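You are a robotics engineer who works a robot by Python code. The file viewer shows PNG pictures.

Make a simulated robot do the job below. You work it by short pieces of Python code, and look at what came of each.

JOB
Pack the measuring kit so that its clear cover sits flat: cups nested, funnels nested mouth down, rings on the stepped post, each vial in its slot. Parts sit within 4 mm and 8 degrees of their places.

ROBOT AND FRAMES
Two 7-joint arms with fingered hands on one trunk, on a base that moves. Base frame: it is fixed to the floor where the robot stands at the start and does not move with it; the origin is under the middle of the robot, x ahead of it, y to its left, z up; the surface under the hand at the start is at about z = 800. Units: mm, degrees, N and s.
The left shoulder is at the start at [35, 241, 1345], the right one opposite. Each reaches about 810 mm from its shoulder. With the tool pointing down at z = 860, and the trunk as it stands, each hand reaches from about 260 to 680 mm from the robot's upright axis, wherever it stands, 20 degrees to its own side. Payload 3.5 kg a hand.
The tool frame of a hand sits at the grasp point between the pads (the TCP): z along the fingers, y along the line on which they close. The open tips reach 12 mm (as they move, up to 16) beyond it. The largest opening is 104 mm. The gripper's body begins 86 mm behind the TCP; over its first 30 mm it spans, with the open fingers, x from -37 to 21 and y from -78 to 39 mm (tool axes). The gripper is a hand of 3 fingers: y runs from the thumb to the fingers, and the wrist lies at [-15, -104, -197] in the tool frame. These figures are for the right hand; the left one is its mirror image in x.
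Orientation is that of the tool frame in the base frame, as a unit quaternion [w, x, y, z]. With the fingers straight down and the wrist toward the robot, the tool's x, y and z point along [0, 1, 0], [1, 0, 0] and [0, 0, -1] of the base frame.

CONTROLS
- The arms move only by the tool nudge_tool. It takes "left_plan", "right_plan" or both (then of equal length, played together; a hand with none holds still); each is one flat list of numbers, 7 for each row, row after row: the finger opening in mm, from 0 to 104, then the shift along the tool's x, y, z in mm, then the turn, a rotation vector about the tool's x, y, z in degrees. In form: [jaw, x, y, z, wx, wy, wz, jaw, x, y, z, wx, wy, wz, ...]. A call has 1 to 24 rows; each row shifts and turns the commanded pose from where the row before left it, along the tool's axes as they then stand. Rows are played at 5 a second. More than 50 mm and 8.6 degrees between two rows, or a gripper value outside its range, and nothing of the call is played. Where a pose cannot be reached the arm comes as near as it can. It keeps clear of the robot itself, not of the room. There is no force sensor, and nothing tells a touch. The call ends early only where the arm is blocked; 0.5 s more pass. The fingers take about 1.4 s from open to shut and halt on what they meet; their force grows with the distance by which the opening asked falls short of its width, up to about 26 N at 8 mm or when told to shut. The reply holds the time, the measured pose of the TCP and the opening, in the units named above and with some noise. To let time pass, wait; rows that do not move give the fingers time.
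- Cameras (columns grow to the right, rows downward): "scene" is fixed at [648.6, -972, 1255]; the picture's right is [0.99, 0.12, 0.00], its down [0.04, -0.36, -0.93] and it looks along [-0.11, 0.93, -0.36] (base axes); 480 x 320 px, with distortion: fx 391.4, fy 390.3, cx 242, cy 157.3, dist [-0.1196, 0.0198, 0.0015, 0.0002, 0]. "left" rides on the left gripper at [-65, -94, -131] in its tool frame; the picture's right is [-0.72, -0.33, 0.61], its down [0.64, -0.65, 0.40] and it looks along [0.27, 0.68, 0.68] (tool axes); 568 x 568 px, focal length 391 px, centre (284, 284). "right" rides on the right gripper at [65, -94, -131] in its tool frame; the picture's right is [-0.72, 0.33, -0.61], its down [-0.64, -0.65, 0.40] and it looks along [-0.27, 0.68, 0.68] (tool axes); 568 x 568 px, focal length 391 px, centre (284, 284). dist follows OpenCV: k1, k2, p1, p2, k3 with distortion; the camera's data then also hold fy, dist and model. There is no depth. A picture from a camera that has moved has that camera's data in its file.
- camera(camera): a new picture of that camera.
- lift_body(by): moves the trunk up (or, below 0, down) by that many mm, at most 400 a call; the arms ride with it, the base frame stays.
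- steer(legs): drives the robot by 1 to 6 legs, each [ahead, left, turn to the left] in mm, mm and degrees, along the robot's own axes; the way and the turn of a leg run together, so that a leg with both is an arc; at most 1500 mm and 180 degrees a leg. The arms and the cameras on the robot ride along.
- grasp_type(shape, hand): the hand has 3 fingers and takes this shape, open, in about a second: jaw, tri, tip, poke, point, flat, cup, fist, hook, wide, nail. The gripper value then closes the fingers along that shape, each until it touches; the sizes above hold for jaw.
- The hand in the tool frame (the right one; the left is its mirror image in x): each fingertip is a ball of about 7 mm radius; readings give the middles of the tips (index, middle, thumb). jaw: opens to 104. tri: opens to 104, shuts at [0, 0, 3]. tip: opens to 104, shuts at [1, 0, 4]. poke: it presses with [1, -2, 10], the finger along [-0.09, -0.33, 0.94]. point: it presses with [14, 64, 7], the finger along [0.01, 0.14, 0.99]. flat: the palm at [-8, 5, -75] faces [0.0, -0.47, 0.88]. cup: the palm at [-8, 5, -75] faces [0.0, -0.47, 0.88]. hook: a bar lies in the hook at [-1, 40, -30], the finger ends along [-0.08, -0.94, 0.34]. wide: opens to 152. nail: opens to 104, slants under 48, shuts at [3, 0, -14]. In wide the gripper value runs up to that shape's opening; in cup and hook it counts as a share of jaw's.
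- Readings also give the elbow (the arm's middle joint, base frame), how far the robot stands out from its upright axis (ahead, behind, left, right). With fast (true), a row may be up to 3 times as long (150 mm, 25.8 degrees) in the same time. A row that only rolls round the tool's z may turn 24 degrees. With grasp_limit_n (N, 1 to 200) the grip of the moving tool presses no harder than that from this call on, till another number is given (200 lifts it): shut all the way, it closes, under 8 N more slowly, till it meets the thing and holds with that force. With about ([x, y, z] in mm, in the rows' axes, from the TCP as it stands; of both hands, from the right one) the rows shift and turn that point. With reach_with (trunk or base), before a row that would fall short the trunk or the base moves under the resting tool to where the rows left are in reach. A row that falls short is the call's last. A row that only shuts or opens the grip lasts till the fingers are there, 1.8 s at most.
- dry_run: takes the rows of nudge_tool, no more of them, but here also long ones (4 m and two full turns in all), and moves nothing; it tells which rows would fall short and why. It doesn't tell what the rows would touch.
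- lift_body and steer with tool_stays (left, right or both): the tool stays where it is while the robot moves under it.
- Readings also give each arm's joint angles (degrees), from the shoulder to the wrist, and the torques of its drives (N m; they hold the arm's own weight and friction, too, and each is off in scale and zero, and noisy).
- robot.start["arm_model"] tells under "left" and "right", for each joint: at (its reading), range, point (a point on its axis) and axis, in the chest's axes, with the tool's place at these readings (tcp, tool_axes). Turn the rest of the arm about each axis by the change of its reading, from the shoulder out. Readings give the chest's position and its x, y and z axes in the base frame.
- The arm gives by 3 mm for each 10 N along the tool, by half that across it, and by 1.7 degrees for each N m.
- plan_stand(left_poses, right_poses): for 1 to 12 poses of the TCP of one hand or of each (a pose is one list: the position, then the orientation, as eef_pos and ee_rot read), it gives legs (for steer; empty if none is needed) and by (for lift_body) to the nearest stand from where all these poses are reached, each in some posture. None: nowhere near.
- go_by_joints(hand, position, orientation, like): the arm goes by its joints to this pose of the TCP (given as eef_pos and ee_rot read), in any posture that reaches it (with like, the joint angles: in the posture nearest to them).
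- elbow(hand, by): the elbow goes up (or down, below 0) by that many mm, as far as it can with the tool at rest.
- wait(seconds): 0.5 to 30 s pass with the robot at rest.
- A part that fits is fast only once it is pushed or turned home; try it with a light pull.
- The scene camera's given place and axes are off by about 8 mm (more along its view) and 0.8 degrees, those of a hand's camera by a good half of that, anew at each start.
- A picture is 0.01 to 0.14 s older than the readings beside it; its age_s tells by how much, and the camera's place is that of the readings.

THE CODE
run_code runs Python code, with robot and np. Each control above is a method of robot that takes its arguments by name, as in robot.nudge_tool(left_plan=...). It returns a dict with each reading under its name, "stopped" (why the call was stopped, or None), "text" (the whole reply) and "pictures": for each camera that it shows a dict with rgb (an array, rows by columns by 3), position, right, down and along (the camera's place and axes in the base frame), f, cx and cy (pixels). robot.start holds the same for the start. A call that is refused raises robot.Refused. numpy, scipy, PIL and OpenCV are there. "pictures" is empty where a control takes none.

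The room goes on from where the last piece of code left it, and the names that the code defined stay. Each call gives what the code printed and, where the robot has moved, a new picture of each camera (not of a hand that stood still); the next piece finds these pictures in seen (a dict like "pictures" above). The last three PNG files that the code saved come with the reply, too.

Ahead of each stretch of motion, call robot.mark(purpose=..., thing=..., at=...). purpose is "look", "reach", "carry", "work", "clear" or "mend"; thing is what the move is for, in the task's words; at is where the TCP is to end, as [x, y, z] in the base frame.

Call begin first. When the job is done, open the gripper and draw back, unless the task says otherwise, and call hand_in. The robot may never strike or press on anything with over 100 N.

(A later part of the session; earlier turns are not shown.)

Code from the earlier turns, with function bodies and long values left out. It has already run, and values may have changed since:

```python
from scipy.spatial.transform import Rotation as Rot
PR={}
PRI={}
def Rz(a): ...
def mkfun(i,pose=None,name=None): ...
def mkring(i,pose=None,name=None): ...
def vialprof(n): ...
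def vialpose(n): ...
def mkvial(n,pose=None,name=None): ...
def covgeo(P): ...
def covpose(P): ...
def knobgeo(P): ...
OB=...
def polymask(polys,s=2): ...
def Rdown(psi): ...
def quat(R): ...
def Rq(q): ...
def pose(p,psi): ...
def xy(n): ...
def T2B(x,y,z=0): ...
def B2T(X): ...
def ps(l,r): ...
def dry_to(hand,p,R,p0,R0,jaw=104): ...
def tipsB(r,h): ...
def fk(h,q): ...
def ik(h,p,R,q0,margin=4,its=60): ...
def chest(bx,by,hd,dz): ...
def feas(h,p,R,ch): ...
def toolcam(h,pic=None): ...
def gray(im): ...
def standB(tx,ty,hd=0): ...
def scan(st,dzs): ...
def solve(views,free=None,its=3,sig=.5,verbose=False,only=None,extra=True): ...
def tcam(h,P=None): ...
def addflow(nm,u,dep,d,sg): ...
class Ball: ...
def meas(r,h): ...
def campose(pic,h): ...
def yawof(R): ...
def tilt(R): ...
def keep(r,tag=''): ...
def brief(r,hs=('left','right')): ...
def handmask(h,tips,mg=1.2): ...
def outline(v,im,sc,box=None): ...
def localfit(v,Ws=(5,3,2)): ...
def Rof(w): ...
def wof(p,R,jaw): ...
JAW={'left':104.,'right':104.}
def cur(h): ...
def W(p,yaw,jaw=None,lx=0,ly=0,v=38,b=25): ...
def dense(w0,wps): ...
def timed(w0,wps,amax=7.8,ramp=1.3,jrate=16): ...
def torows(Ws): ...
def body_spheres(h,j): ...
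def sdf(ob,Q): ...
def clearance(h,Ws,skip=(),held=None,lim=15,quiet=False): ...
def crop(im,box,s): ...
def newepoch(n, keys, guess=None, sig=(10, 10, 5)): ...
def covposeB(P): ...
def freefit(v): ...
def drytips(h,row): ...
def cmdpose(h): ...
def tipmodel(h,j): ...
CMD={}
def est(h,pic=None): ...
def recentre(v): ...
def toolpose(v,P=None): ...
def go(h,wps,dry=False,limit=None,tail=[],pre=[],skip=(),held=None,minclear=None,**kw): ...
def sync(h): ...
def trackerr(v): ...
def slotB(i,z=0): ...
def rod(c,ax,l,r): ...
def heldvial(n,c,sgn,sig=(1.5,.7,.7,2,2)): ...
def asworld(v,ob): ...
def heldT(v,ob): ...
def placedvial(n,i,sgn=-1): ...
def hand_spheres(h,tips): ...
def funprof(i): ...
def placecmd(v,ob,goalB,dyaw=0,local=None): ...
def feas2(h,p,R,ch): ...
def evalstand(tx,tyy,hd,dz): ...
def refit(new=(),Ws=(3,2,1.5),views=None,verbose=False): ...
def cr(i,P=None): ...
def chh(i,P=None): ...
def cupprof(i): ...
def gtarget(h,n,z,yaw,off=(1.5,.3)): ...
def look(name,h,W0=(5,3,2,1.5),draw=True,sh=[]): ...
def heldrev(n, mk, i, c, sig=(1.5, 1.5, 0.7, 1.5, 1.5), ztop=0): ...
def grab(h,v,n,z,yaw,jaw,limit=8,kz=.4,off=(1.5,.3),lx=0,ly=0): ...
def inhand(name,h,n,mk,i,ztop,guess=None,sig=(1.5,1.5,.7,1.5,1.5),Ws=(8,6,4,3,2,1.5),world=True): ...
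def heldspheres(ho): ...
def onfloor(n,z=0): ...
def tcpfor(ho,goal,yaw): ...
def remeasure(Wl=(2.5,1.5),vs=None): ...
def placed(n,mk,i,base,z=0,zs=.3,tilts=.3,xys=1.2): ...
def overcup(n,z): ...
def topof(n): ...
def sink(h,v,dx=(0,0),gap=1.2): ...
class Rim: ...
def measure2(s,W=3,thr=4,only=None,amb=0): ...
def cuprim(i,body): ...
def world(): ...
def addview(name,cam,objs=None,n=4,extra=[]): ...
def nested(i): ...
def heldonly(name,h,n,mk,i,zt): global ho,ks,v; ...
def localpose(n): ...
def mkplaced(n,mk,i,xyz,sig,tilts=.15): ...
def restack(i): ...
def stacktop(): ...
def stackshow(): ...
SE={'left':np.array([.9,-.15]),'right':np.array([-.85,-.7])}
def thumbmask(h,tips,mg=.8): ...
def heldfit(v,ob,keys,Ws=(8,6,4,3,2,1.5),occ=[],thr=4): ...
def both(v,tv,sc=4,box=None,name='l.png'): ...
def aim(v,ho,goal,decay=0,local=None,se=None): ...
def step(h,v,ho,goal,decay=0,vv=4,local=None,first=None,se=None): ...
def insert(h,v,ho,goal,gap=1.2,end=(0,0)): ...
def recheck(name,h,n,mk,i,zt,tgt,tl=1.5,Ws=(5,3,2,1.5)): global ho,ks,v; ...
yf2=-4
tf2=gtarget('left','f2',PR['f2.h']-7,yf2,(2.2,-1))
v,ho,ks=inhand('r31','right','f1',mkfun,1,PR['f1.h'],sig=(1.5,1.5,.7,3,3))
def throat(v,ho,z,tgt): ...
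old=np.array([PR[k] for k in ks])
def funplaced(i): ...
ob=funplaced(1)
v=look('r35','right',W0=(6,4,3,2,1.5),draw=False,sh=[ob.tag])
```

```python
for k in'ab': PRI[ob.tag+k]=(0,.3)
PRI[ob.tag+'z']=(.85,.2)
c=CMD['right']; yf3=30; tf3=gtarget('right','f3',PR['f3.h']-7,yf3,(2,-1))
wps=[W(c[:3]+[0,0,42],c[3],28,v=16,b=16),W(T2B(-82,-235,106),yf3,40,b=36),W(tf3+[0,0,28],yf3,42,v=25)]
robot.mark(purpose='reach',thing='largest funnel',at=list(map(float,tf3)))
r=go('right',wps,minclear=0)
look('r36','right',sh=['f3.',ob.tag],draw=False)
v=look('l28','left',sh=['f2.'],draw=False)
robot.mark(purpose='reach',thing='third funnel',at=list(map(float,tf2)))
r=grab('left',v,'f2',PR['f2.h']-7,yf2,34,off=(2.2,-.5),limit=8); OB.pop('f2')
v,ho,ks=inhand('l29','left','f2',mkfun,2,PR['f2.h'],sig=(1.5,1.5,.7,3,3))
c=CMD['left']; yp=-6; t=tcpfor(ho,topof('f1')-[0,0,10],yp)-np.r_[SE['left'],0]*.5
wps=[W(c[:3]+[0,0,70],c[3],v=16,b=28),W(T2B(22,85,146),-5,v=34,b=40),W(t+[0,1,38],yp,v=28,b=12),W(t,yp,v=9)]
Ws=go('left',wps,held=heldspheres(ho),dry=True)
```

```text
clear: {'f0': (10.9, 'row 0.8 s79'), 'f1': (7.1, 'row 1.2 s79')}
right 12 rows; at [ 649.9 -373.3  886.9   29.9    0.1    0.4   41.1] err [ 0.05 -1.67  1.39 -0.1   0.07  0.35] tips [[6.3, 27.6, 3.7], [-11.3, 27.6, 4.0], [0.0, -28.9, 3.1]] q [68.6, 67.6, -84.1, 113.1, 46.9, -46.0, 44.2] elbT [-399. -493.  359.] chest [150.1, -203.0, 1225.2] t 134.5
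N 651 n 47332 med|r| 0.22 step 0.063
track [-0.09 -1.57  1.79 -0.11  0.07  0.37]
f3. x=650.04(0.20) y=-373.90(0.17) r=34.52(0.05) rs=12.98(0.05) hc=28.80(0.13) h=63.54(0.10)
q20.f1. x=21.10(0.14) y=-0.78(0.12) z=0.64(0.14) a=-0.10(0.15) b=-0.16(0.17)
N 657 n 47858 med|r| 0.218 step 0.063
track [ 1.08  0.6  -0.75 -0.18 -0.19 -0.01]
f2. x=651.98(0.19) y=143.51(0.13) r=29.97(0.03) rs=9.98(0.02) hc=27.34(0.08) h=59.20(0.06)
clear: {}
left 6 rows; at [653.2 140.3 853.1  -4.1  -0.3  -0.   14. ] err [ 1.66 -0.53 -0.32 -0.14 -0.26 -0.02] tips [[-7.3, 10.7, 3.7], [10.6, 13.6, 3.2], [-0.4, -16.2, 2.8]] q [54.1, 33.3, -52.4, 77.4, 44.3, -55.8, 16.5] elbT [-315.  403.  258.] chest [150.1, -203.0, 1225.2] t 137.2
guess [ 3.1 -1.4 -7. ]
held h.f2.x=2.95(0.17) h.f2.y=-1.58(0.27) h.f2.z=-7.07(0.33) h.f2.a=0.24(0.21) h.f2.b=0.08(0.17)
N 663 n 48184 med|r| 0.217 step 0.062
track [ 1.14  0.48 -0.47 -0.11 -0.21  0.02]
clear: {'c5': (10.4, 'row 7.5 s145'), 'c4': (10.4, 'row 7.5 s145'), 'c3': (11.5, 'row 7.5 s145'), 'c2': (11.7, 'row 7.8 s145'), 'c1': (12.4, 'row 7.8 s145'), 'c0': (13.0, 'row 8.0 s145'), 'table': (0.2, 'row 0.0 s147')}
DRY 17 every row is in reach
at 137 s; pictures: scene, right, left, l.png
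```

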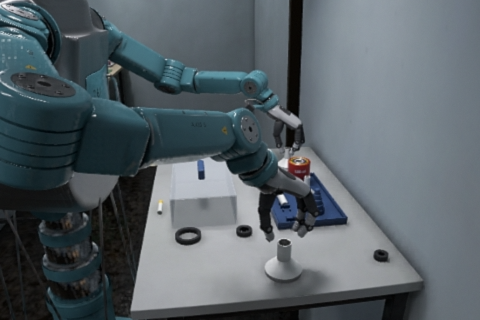

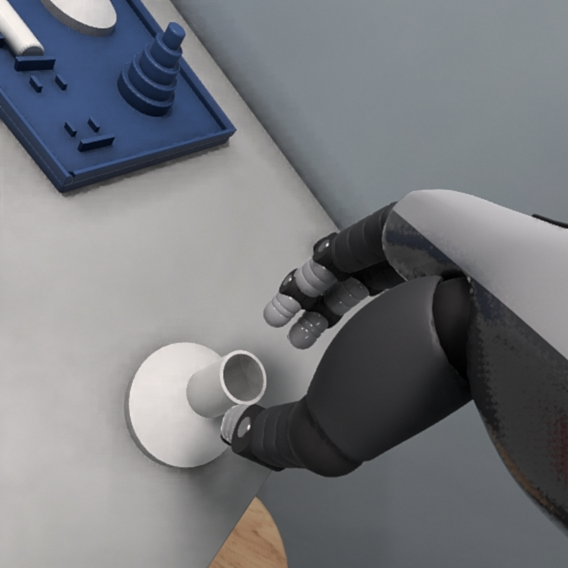

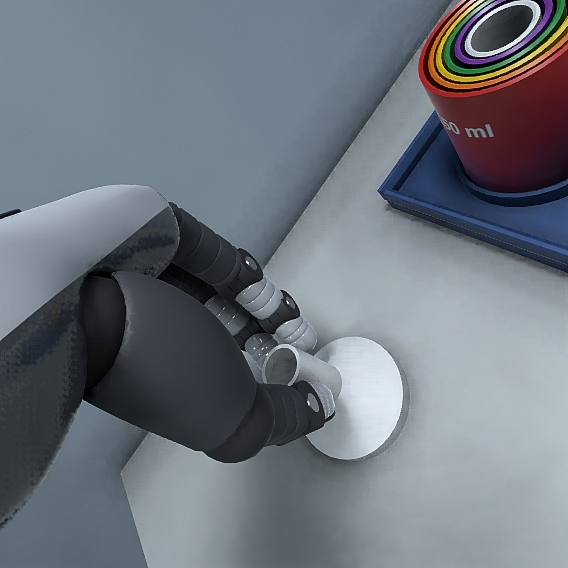

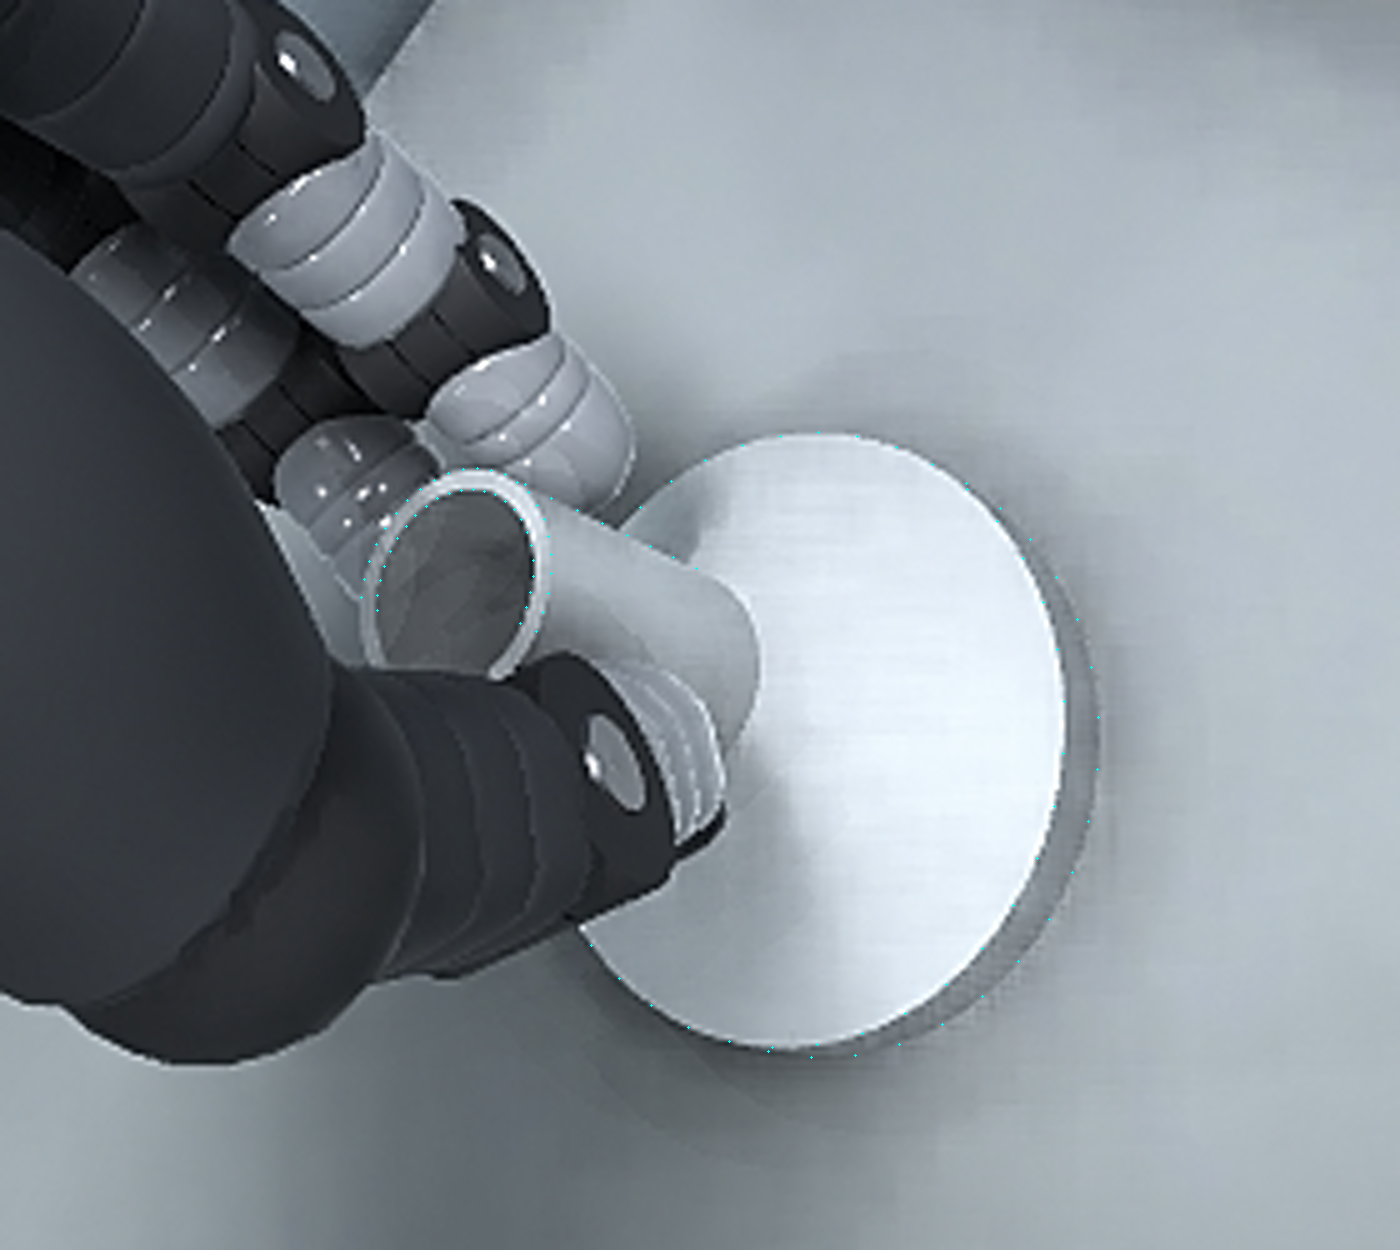

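```python
t=t-[0,0,7]; wps=[W(c[:3]+[0,0,70],c[3],v=16,b=28),W(T2B(22,85,148),-5,v=34,b=40),W(t+[0,1,46],yp,v=28,b=12),W(t,yp,v=9)]
robot.mark(purpose='carry',thing='third funnel',at=list(map(float,t-[0,0,38])))
r=go('left',wps,held=heldspheres(ho),minclear=3)
recheck('l30','left','f2',mkfun,2,PR['f2.h'],lambda:topof('f1'),tl=3,Ws=(8,5,3,2,1.5)); off=throat(v,ho,26.5,topof('f1'))
```

```text
clear: {'c5': (11.2, 'row 7.0 s145'), 'c4': (12.2, 'row 7.2 s145'), 'c3': (12.3, 'row 7.2 s145'), 'c2': (13.0, 'row 7.2 s145'), 'c1': (13.7, 'row 7.5 s145'), 'c0': (14.0, 'row 7.5 s145'), 'f0': (14.6, 'row 17.0 s100'), 'f1': (10.3, 'row 17.0 s100'), 'table': (0.2, 'row 0.0 s147')}
left 17 rows; at [702.8 -82.6 899.8  -6.   -0.3   0.1  12. ] err [-0.19  1.2  -1.43  0.02 -0.26  0.05] tips [[-5.9, 10.0, 4.2], [10.6, 13.6, 3.2], [0.0, -15.1, 2.8]] q [64.6, 4.4, -61.5, 67.5, 30.1, -66.7, 34.8] elbT [-261.  252.  277.] chest [149.8, -203.7, 1226.0] t 140.9
guess [ 2.9 -1.6 -7.1]
held h.f2.x=3.65(0.16) h.f2.y=-0.41(0.24) h.f2.z=-7.40(0.28) h.f2.a=1.24(0.21) h.f2.b=2.79(0.16)
N 669 n 49003 med|r| 0.216 step 0.045
track [ 0.21  0.74 -0.63  0.   -0.28  0.04]
foot [22.51  3.36 47.95] axis [-0.06 -2.99] target [20.95 -0.68 65.16] off [  1.55   4.04 -17.21]
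throat off [1.52 2.65 9.26]
at 141 s; pictures: scene, left, l.png
```

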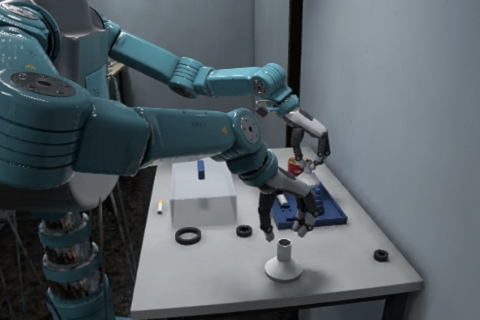

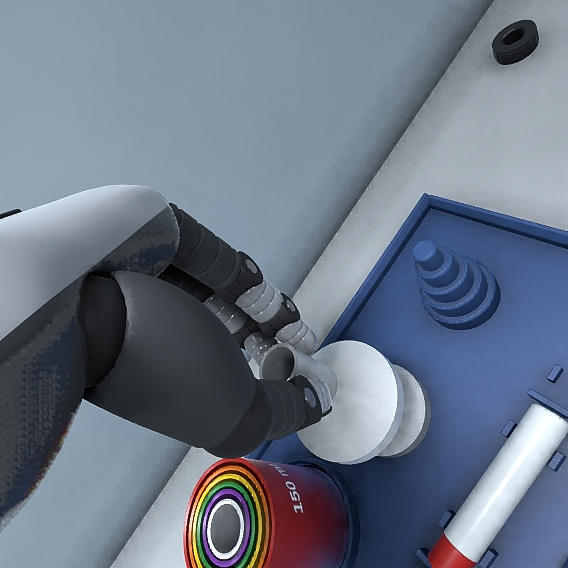

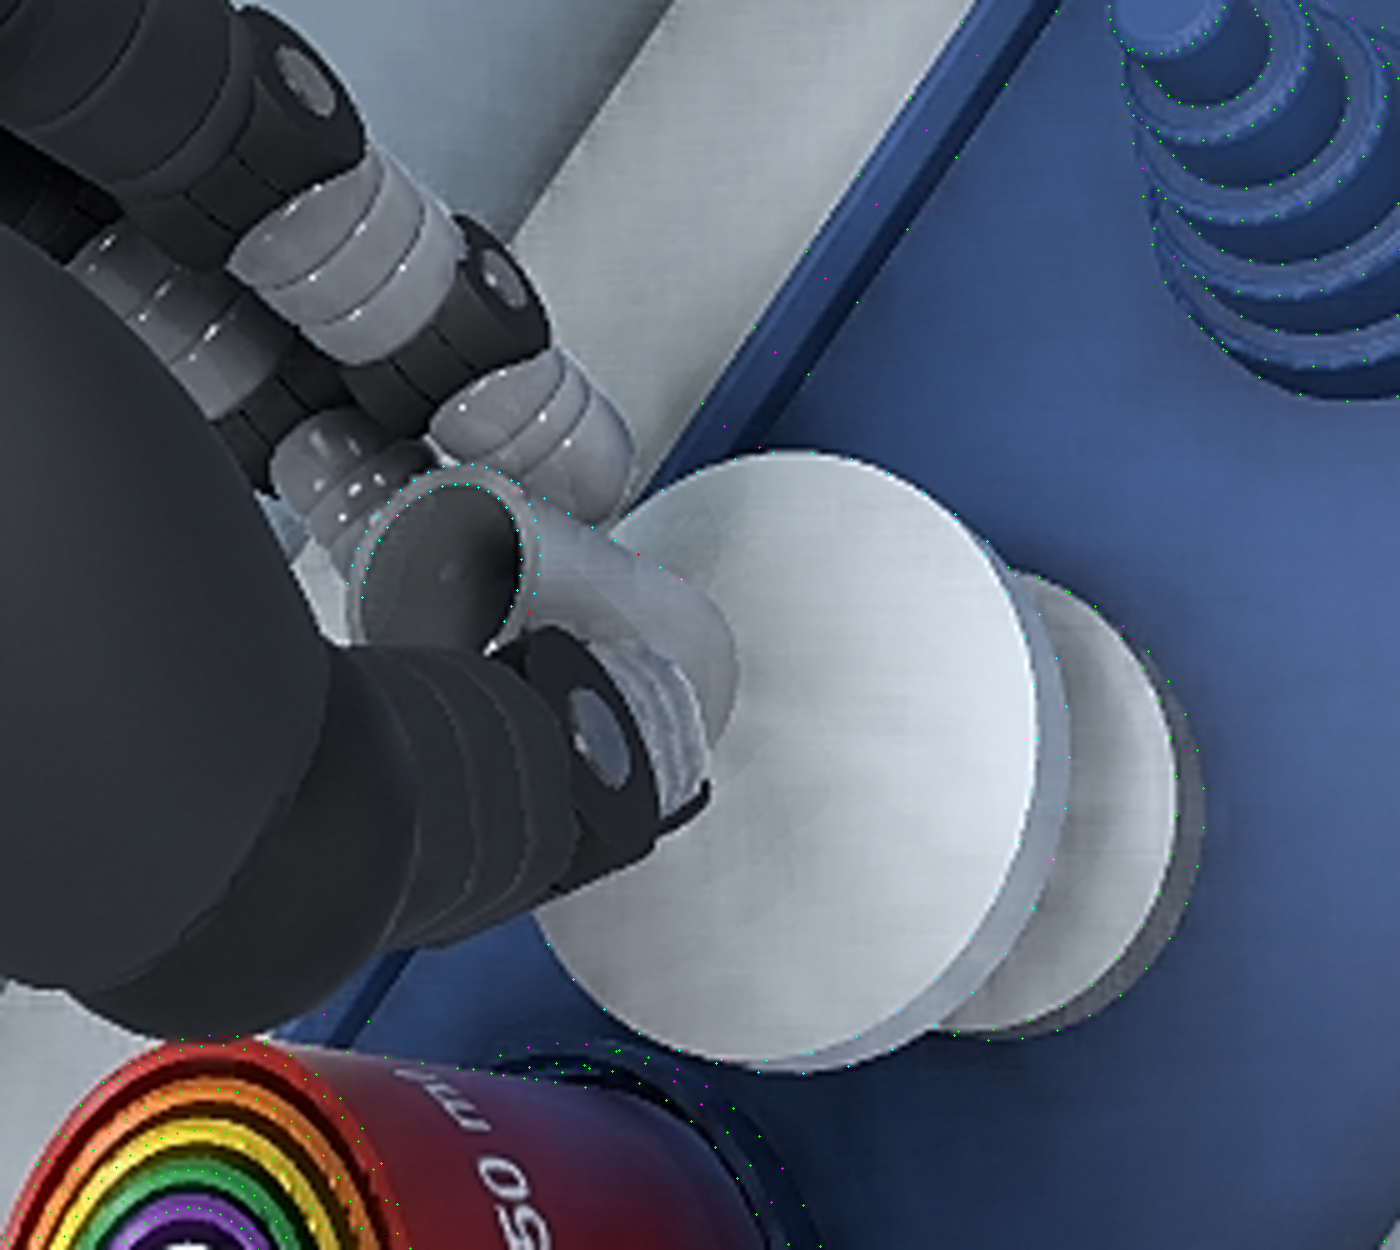

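```python
def levelled(v,ho,goal,local,frac=1.,dyaw=0):
    p,R=toolpose(v); o,Ro=ho.pose(PR); ax=(R@Ro)[:,2]; w=np.cross(ax,[0,0,1.]); Rc=Rz(dyaw)@Rot.from_rotvec(w/np.linalg.norm(w)*np.arcsin(np.linalg.norm(w))*frac).as_matrix()
    pt=R@(o+Ro@np.array(local,float)); pn=goal-Rc@pt
    return wof(v.cmd[:3]+(pn-p),Rc@Rof(v.cmd),0)
def WW(w,dz=0,**k): return W(w[:3]+[0,0,dz],w[3],lx=w[4],ly=w[5],**k)
w=levelled(v,ho,topof('f1')+[0,0,3.5],[0,0,26.5]); print(w.round(2),CMD['left'].round(2))
r=go('left',[WW(w,3,v=2.5,b=1),WW(w,v=3)])
recheck('l31','left','f2',mkfun,2,PR['f2.h'],lambda:topof('f1'),tl=3); off=throat(v,ho,26.5,topof('f1'))
```

```text
[701.83 -85.44 895.7   -6.    -0.97  -2.83   0.  ] [702.96 -83.79 901.21  -6.     0.     0.     0.  ]
clear: {}
left 4 rows; at [702.3 -85.9 895.   -6.1  -1.   -2.8  12. ] err [ 0.5  -0.45 -0.66 -0.1  -0.04  0.02] tips [[-5.9, 10.0, 4.2], [10.6, 13.6, 3.2], [0.0, -15.1, 2.8]] q [63.0, 5.3, -60.4, 68.2, 31.0, -64.3, 34.9] elbT [-264.  254.  269.] chest [149.8, -203.7, 1226.0] t 142.0
guess [ 3.7 -0.4 -7.4]
held h.f2.x=3.63(0.16) h.f2.y=-0.45(0.24) h.f2.z=-7.48(0.27) h.f2.a=1.24(0.21) h.f2.b=2.86(0.16)
N 675 n 49796 med|r| 0.215 step 0.045
track [ 0.47 -0.63 -0.61 -0.06 -0.07 -0.02]
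foot [20.66 -2.   42.27] axis [ 0.19 -0.08] target [20.95 -0.68 65.17] off [ -0.28  -1.33 -22.91]
throat off [-0.2  -1.36  3.59]
at 142 s; pictures: scene, left, l.png
```

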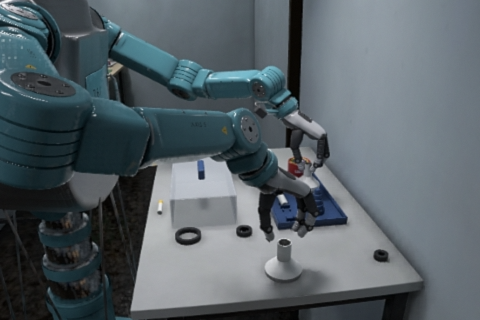

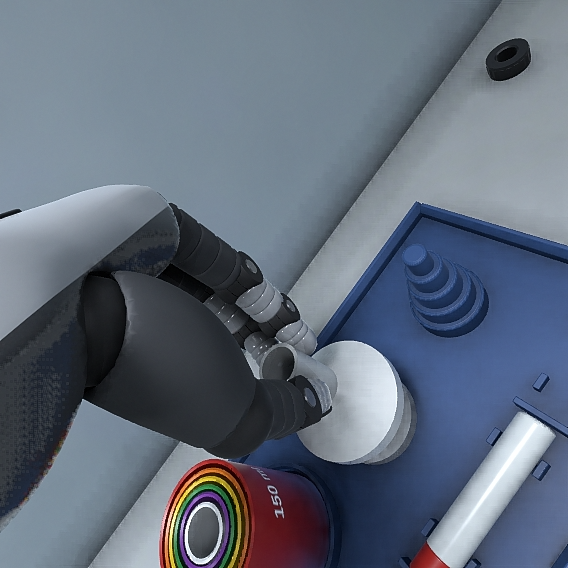

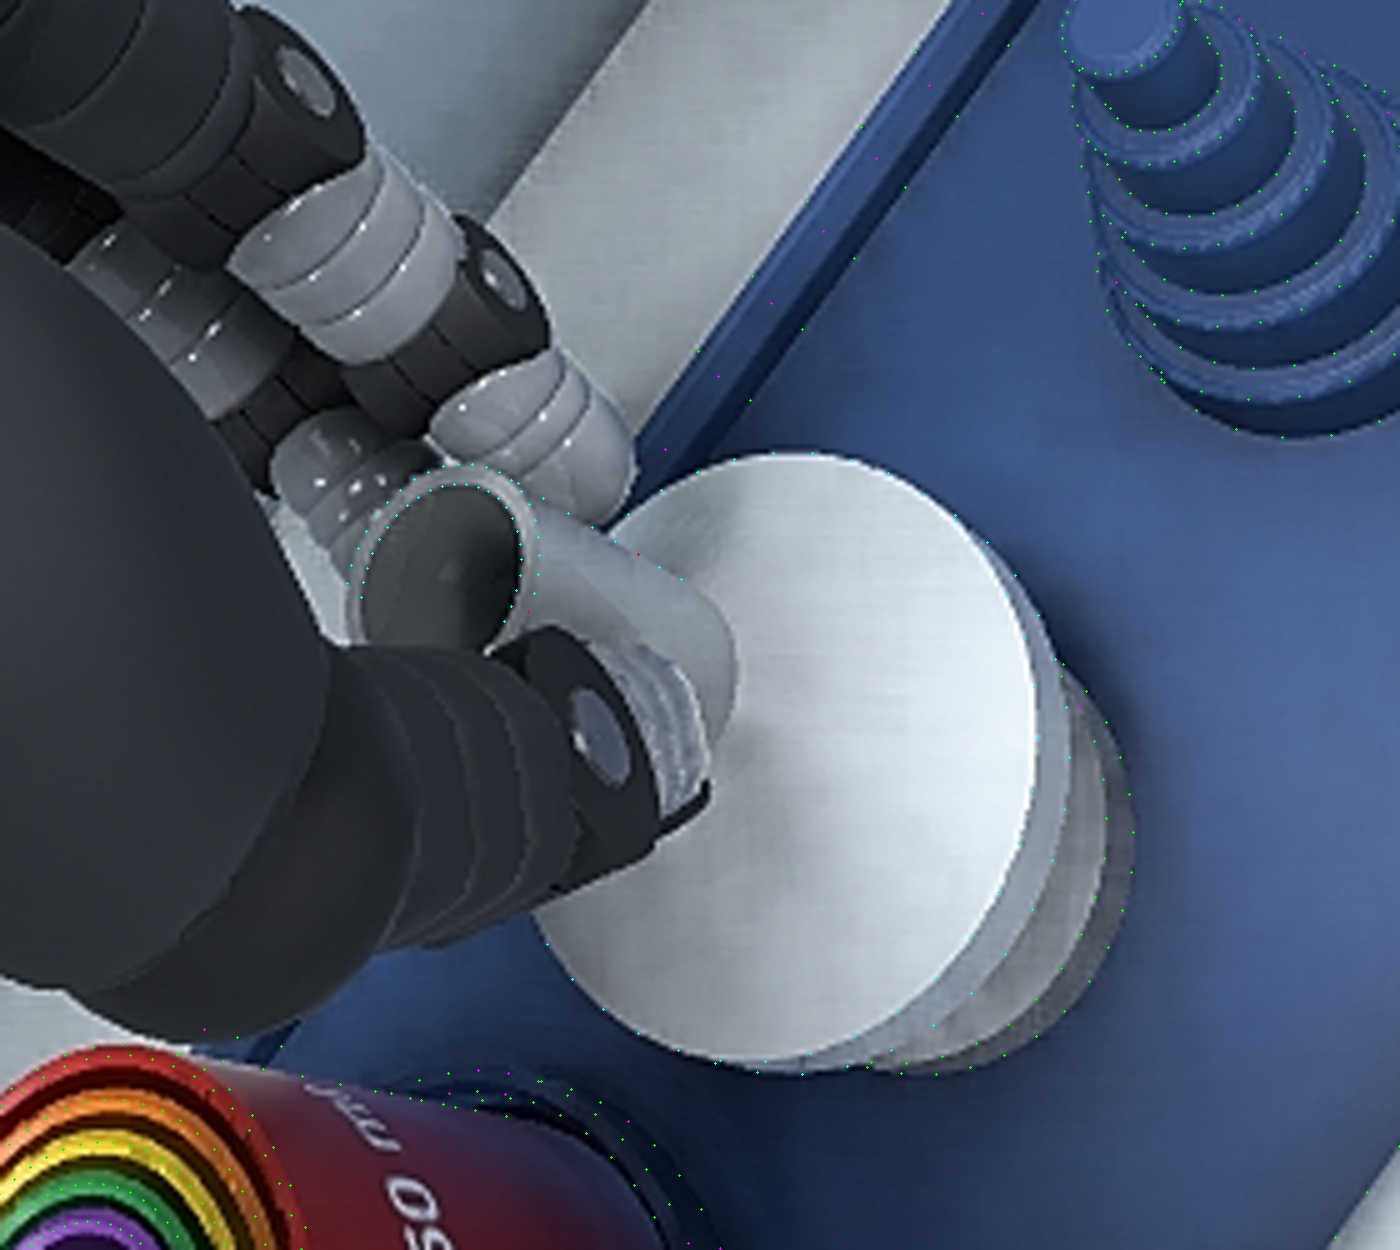

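```python
print(CMD, JAW)
robot.mark(purpose="carry",thing="funnel",at=[702,-85,845])
step('left',v,ho,topof('f1')+Rz(14)@np.array([.2,.2,-8]),local=[0,0,26.5],first=1,vv=3.5)
import inspect
```

```text
{'left': array([701.83113345, -85.43712553, 895.69800339,  -6.        ,  -0.96545641,  -2.83188898,   0.        ]), 'right': array([ 649.87294059, -371.59605228,  885.55720847,   30.        ,    0.        ,    0.        ,   42.        ])} {'left': 0.0, 'right': 42.0}
shift [  0.01   1.61 -11.59]
clear: {'f0': (14.0, 'row 5.0 s79'), 'f1': (8.9, 'row 5.0 s79')}
left 5 rows; at [702.3 -85.  882.8  -6.   -0.9  -2.8  12. ] err [ 0.42 -1.17 -1.26 -0.04  0.04  0.  ] tips [[-5.9, 10.0, 4.2], [10.6, 13.6, 3.2], [0.0, -15.1, 2.8]] q [62.3, 5.1, -60.6, 66.8, 30.6, -62.7, 34.5] elbT [-266.  257.  262.] chest [149.8, -203.6, 1226.0] t 143.4
at 143 s; pictures: scene, left
```

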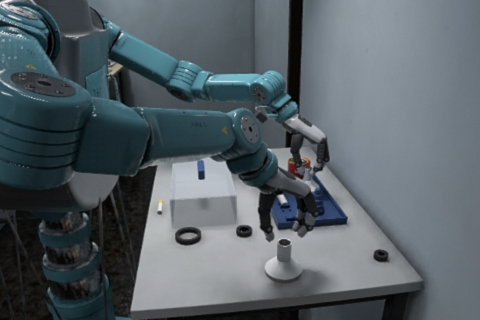

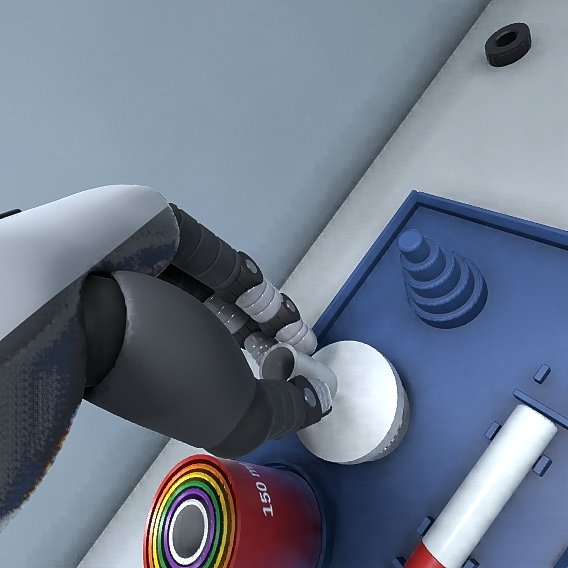

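```python
print(ho.tag if hasattr(ho,'tag') else ho, ks)
print({k:round(PR[k],2) for k in PR if k.startswith('f2') or k.startswith('f1')})
recheck('l32','left','f2',mkfun,2,PR['f2.h'],lambda:topof('f1'))
```

```text
<Rev object at 0x7fb0b6b547a0> ['h.f2.x', 'h.f2.y', 'h.f2.z', 'h.f2.a', 'h.f2.b']
{'f1.x': np.float64(761.02), 'f1.y': np.float64(-354.55), 'f1.r': np.float64(25.53), 'f1.rs': np.float64(7.0), 'f1.hc': np.float64(25.84), 'f1.h': np.float64(55.42), 'f2.x': np.float64(652.0), 'f2.y': np.float64(143.49), 'f2.r': np.float64(29.97), 'f2.rs': np.float64(9.98), 'f2.hc': np.float64(27.33), 'f2.h': np.float64(59.19)}
guess [ 3.6 -0.5 -7.5]
held h.f2.x=3.62(0.15) h.f2.y=-0.51(0.24) h.f2.z=-7.53(0.27) h.f2.a=1.21(0.21) h.f2.b=2.86(0.16)
N 681 n 50543 med|r| 0.215 step 0.119
track [ 0.92 -0.6   0.07 -0.04  0.03  0.01]
foot [21.41 -0.45 31.42] axis [ 0.23 -0.13] target [20.96 -0.68 65.16] off [  0.45   0.23 -33.74]
at 143 s; pictures: l.png
```

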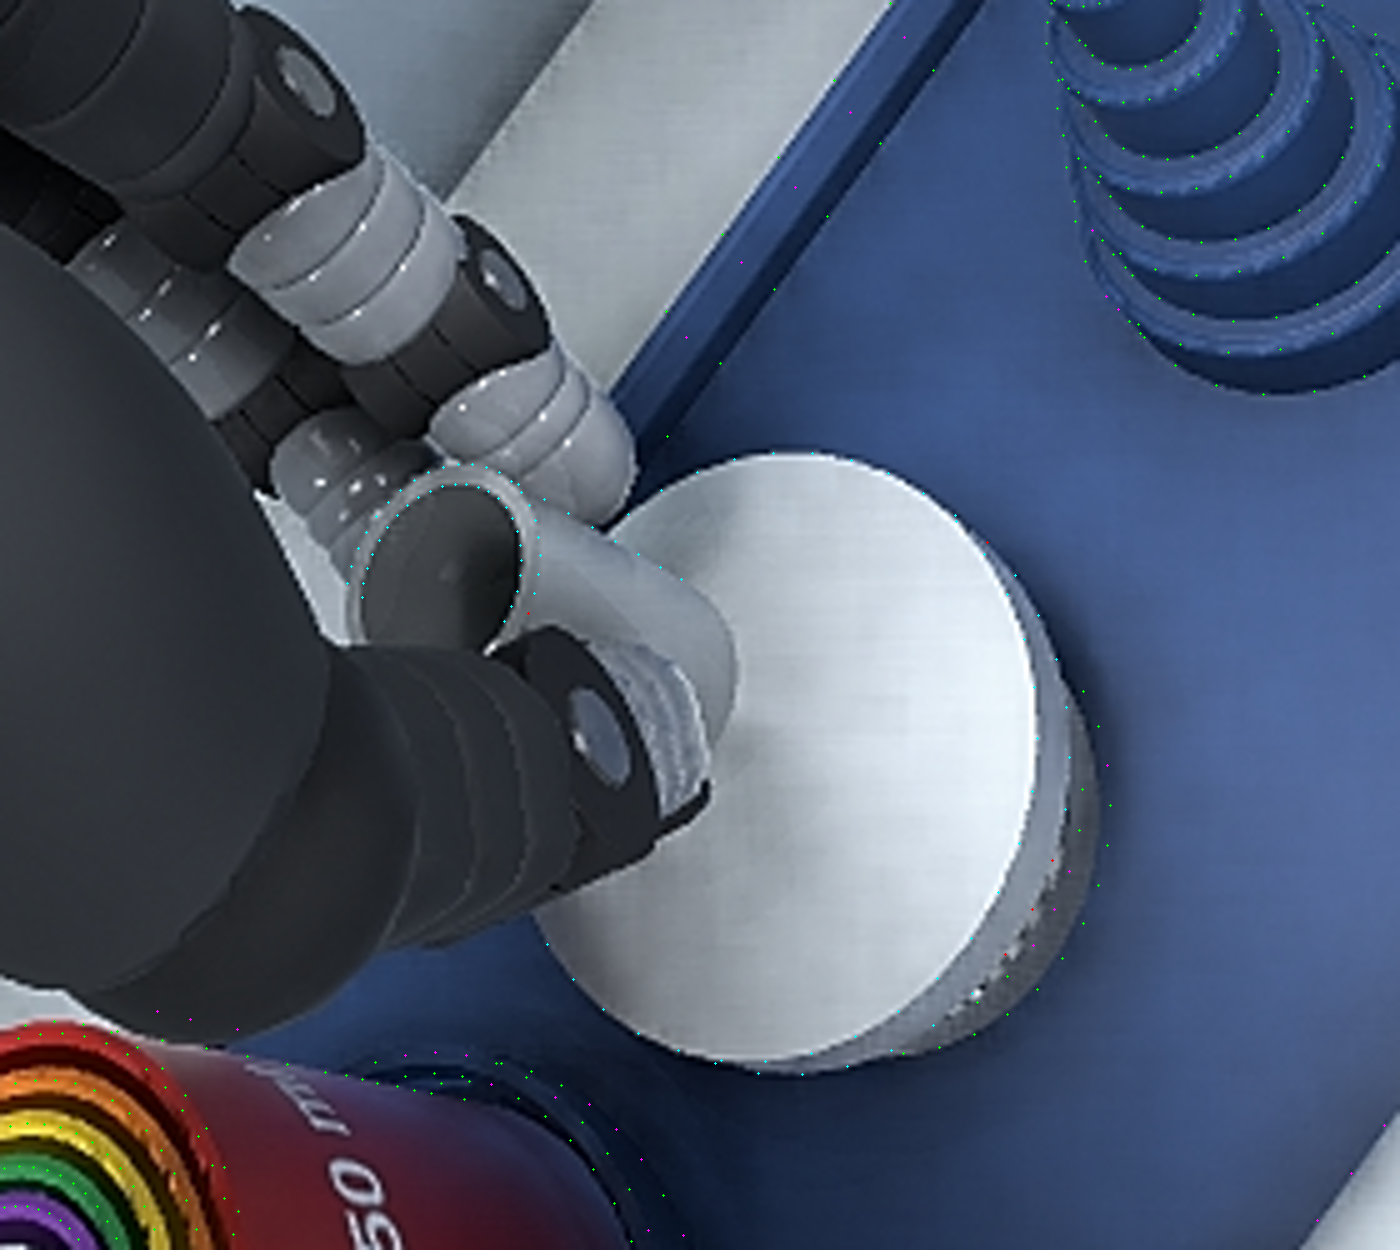

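```python
g=onfloor('cone',2.4); print(g, topof('f1'))
g=g.copy(); g[:2]=(g[:2]+topof('f1')[:2])/2
step('left',v,ho,g,first=4,vv=6)
recheck('l33','left','f2',mkfun,2,PR['f2.h'],lambda:onfloor('cone',0))
```

```text
[702.59916067 -79.75103207 812.38802843] [701.89712449 -80.66000401 866.05386256]
shift [ -0.04   0.12 -19.92]
clear: {'f0': (2.9, 'row 5.8 s79'), 'f1': (-0.5, 'row 4.8 s79')}
left 6 rows; at [703.  -83.5 864.   -6.1  -1.   -2.9  12.1] err [ 1.18  0.2  -0.16 -0.06 -0.04 -0.05] tips [[-5.9, 8.2, 4.3], [10.6, 13.6, 3.2], [1.2, -14.5, 2.2]] q [60.8, 4.4, -61.0, 64.4, 29.5, -59.8, 34.1] elbT [-271.  252.  256.] chest [149.8, -203.7, 1226.0] t 144.9
guess [ 3.6 -0.5 -7.5]
held h.f2.x=4.29(0.16) h.f2.y=-0.26(0.24) h.f2.z=-7.50(0.28) h.f2.a=1.14(0.21) h.f2.b=0.96(0.17)
N 687 n 51261 med|r| 0.213 step 0.046
track [ 0.75 -0.66  0.1  -0.07 -0.05 -0.02]
foot [21.14 -1.74 11.52] axis [0.76 1.74] target [21.86  0.03  9.1 ] off [-0.72 -1.77  2.42]
at 145 s; pictures: scene, left, l.png
```

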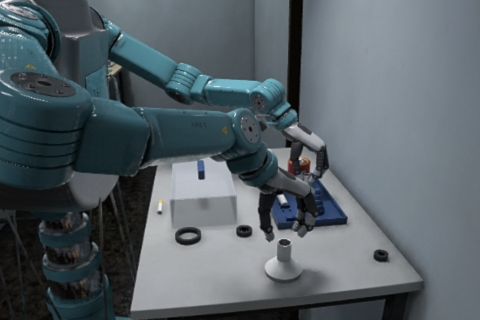

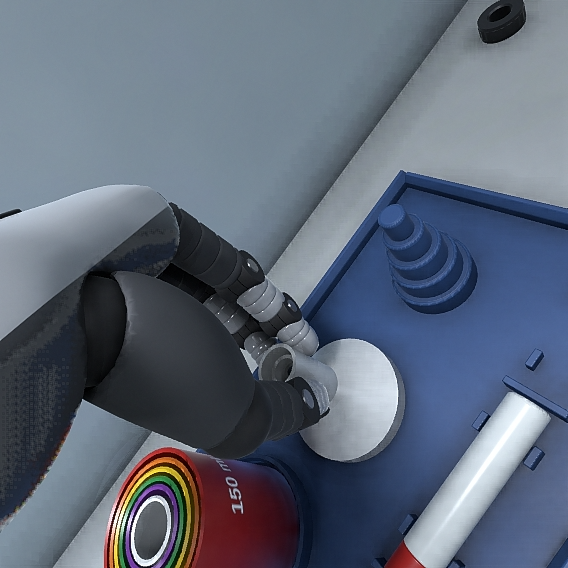

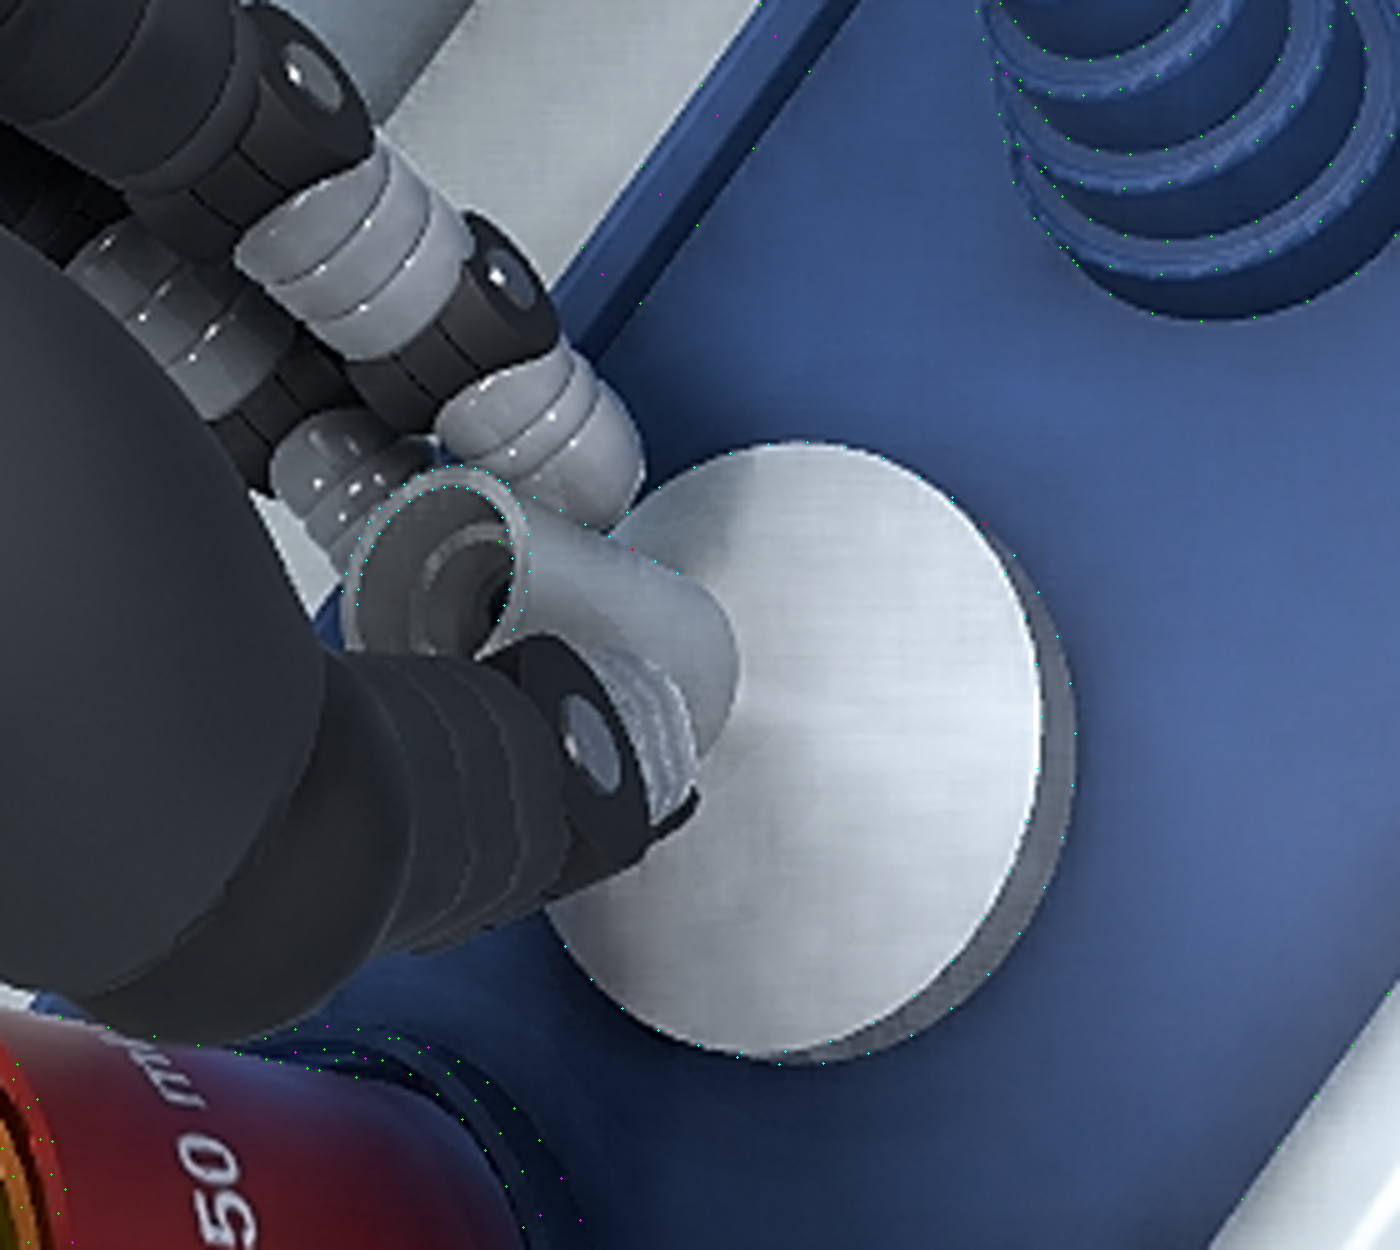

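```python
robot.mark(purpose="clear",thing="funnel",at=[703,-84,864])
go('left',[],tail=[34])
ob=funplaced(2)
v=look('l34','left')
print({k:round(PR[k],2) for k in PR if k.startswith(ob.tag)})
print(B2T(topof('f2')) if True else '')
```

```text
left 1 rows; at [703.1 -83.2 864.3  -6.   -1.   -2.9  32.5] err [ 1.34  0.52  0.11 -0.   -0.05 -0.05] tips [[-6.7, 23.7, 3.6], [11.0, 23.9, 3.4], [-0.4, -25.9, 2.8]] q [60.8, 4.5, -61.0, 64.4, 29.5, -59.8, 34.1] elbT [-271.  254.  258.] chest [149.8, -203.7, 1226.0] t 146.3
N 698 n 52054 med|r| 0.212 step 0.066
track [ 0.81 -0.18 -0.22 -0.04 -0.04 -0.03]
{'q21.f2.x': np.float64(22.24), 'q21.f2.y': np.float64(0.55), 'q21.f2.z': np.float64(0.97), 'q21.f2.a': np.float64(0.05), 'q21.f2.b': np.float64(-0.14)}
[22.10430951  0.50257239 69.2801699 ]
at 146 s; pictures: scene, left, l.png
```

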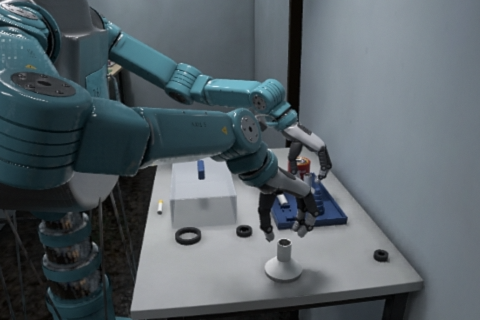

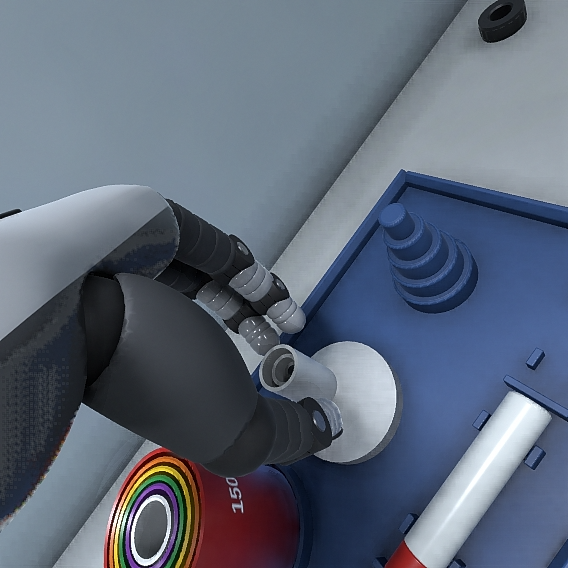

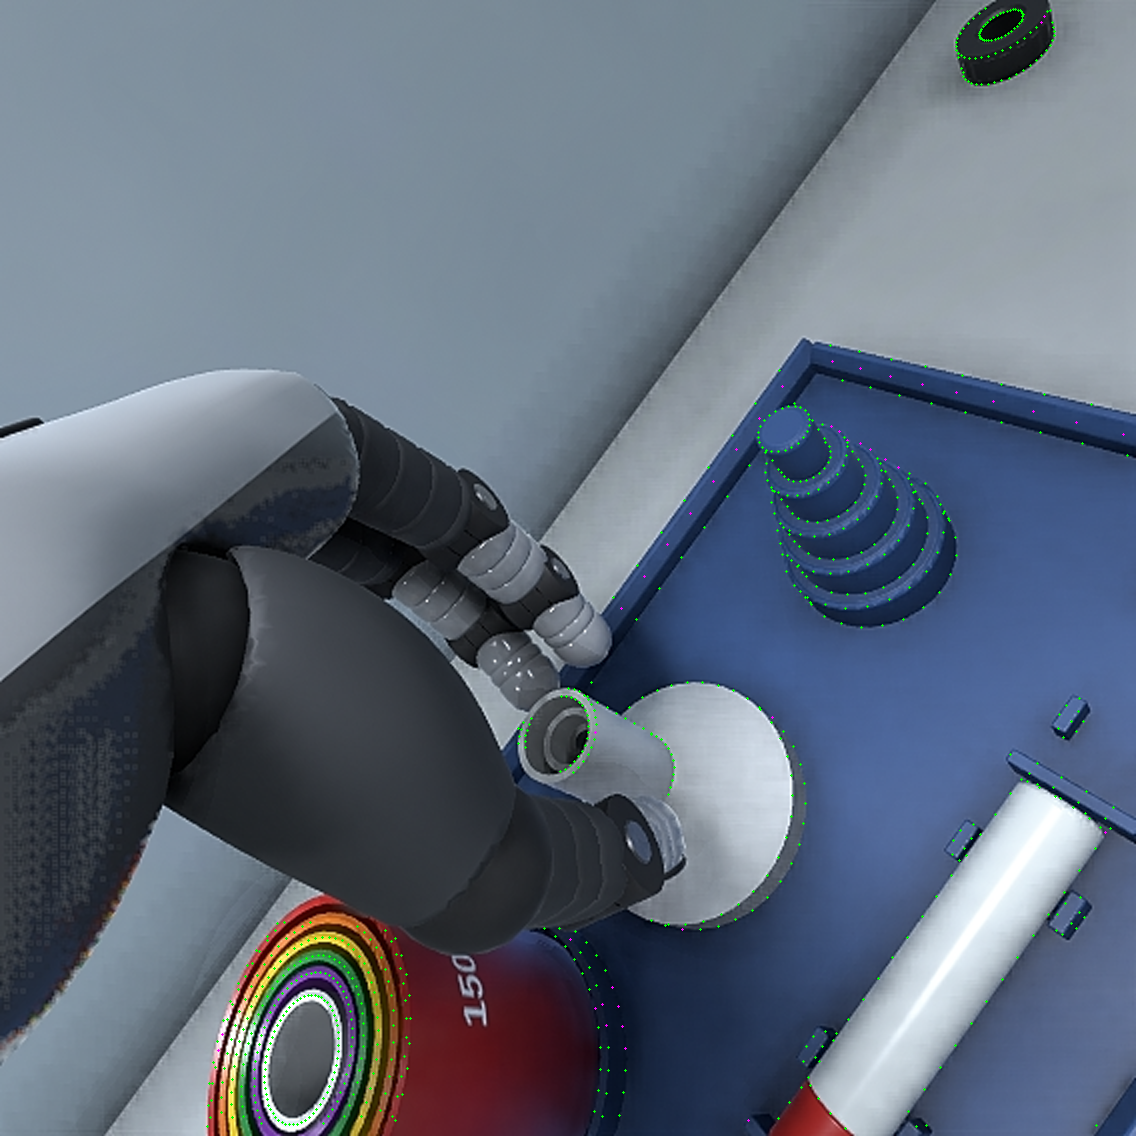

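```python
PRI[ob.tag+'a']=(0,.3);PRI[ob.tag+'b']=(0,.3);PRI[ob.tag+'z']=(.85,.2)
print(list(OB.keys()))
print({k:round(float(PR[k]),2) for k in PR if k[0]=='r' and k[1].isdigit()})
for yaw in (-6,5,14):
    t=gtarget('left','r3',12.4,yaw)
    print(yaw,t, B2T(t))
c=CMD['left']
yr3=5
tr3=gtarget('left','r3',12.4,yr3)
wps=[W(c[:3]+[0,0,52],-6,34,v=30,b=25),W(T2B([-40,130,125]),0,55,v=45,b=50),W(tr3+[0,0,60],yr3,66,v=40,b=20),W(tr3+[0,0,26],yr3,66,v=20)]
go('left',wps,dry=True)
```

```text
['f3', 'r0', 'r1', 'r2', 'r3', 'r4', 'vy', 'cov', 'knob', 'vg', 'vr', 'c5', 'c4', 'c3', 'c2', 'c1', 'c0', 'f0', 'f1', 'f2']
{'r0.x': 840.65, 'r0.y': -316.47, 'r0.r': 13.9, 'r0.ri': 6.47, 'r1.x': 562.97, 'r1.y': -250.44, 'r1.r': 17.26, 'r1.ri': 10.41, 'r2.x': 539.37, 'r2.y': 225.26, 'r2.r': 20.85, 'r2.ri': 13.71, 'r3.x': 498.59, 'r3.y': 141.69, 'r3.r': 24.39, 'r3.ri': 17.41, 'r4.x': 446.6, 'r4.y': -281.76, 'r4.r': 27.84, 'r4.ri': 20.86}
-6 [498.13954905 140.23142907 813.27683345] [-123.15198455  263.0017554    12.4       ]
5 [498.42657351 140.1714146  813.27683345] [-122.88808311  262.87392421   12.4       ]
14 [498.66649243 140.16383321 813.27683345] [-122.65716508  262.80838471   12.4       ]
Traceback (most recent call last):
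  File "code85", line 10, in <module>
    wps=[W(c[:3]+[0,0,52],-6,34,v=30,b=25),W(T2B([-40,130,125]),0,55,v=45,b=50),W(tr3+[0,0,60],yr3,66,v=40,b=20),W(tr3+[0,0,26],yr3,66,v=20)]
                                             ~~~^^^^^^^^^^^^^^^
TypeError: T2B() missing 1 required positional argument: 'y'
at 146 s; pictures: none, as the robot has not moved
```

```python
print(T2B(-40,130,125))
wps=[W(c[:3]+[0,0,52],-6,34,v=30,b=25),W(T2B(-40,130,125),0,55,v=45,b=50),W(tr3+[0,0,60],yr3,66,v=40,b=20),W(tr3+[0,0,26],yr3,66,v=20)]
go('left',wps,dry=True)
```

```text
[611.06440475  31.36593206 925.87683345]
clear: {'f0': (13.7, 'row 0.0 s79'), 'f1': (10.2, 'row 0.2 s79'), 'f2': (7.4, 'row 0.0 s47')}
DRY 12 every row is in reach
at 146 s; pictures: scene
```

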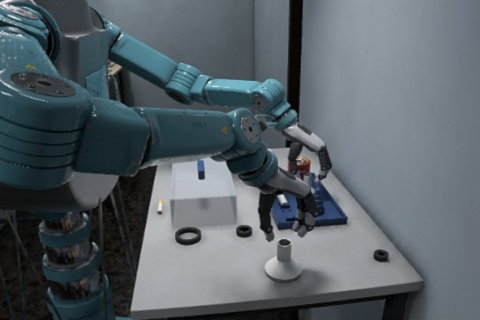

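```python
robot.mark(purpose="reach",thing="ring",at=[float(a) for a in tr3])
go('left',wps)
vl=look('l35','left')
print(xy('r3'),PR['r3.r'],PR['r3.ri'])
vr_=look('r37','right')
print(xy('f3'),PR['f3.r'],PR['f3.rs'],PR['f3.h'],PR['f3.hc'])
```

```text
clear: {'f0': (13.7, 'row 0.0 s79'), 'f1': (10.2, 'row 0.2 s79'), 'f2': (7.4, 'row 0.0 s47')}
left 12 rows; at [499.  140.3 838.3   4.8  -0.1  -0.2  66.1] err [ 0.6   0.14 -0.93 -0.18 -0.08 -0.23] tips [[-5.9, 39.5, 4.2], [11.0, 39.5, 3.9], [0.1, -39.8, 2.6]] q [33.6, 55.5, -51.4, 115.6, 28.3, -60.2, 47.6] elbT [-425.  490.  262.] chest [149.7, -203.7, 1226.1] t 149.2
N 704 n 52326 med|r| 0.212 step 0.065
track [ 0.31  0.78 -0.99 -0.18 -0.03 -0.19]
[498.61498062 141.66167604] 24.39617337439936 17.39063196911864
N 710 n 52788 med|r| 0.213 step 0.066
track [-0.29 -1.97  1.66 -0.18  0.17  0.32]
[ 650.08744913 -373.83737646] 34.501488519901116 12.989888632942458 63.47484732661935 28.787816143829435
at 149 s; pictures: scene, left, l.png, r.png
```

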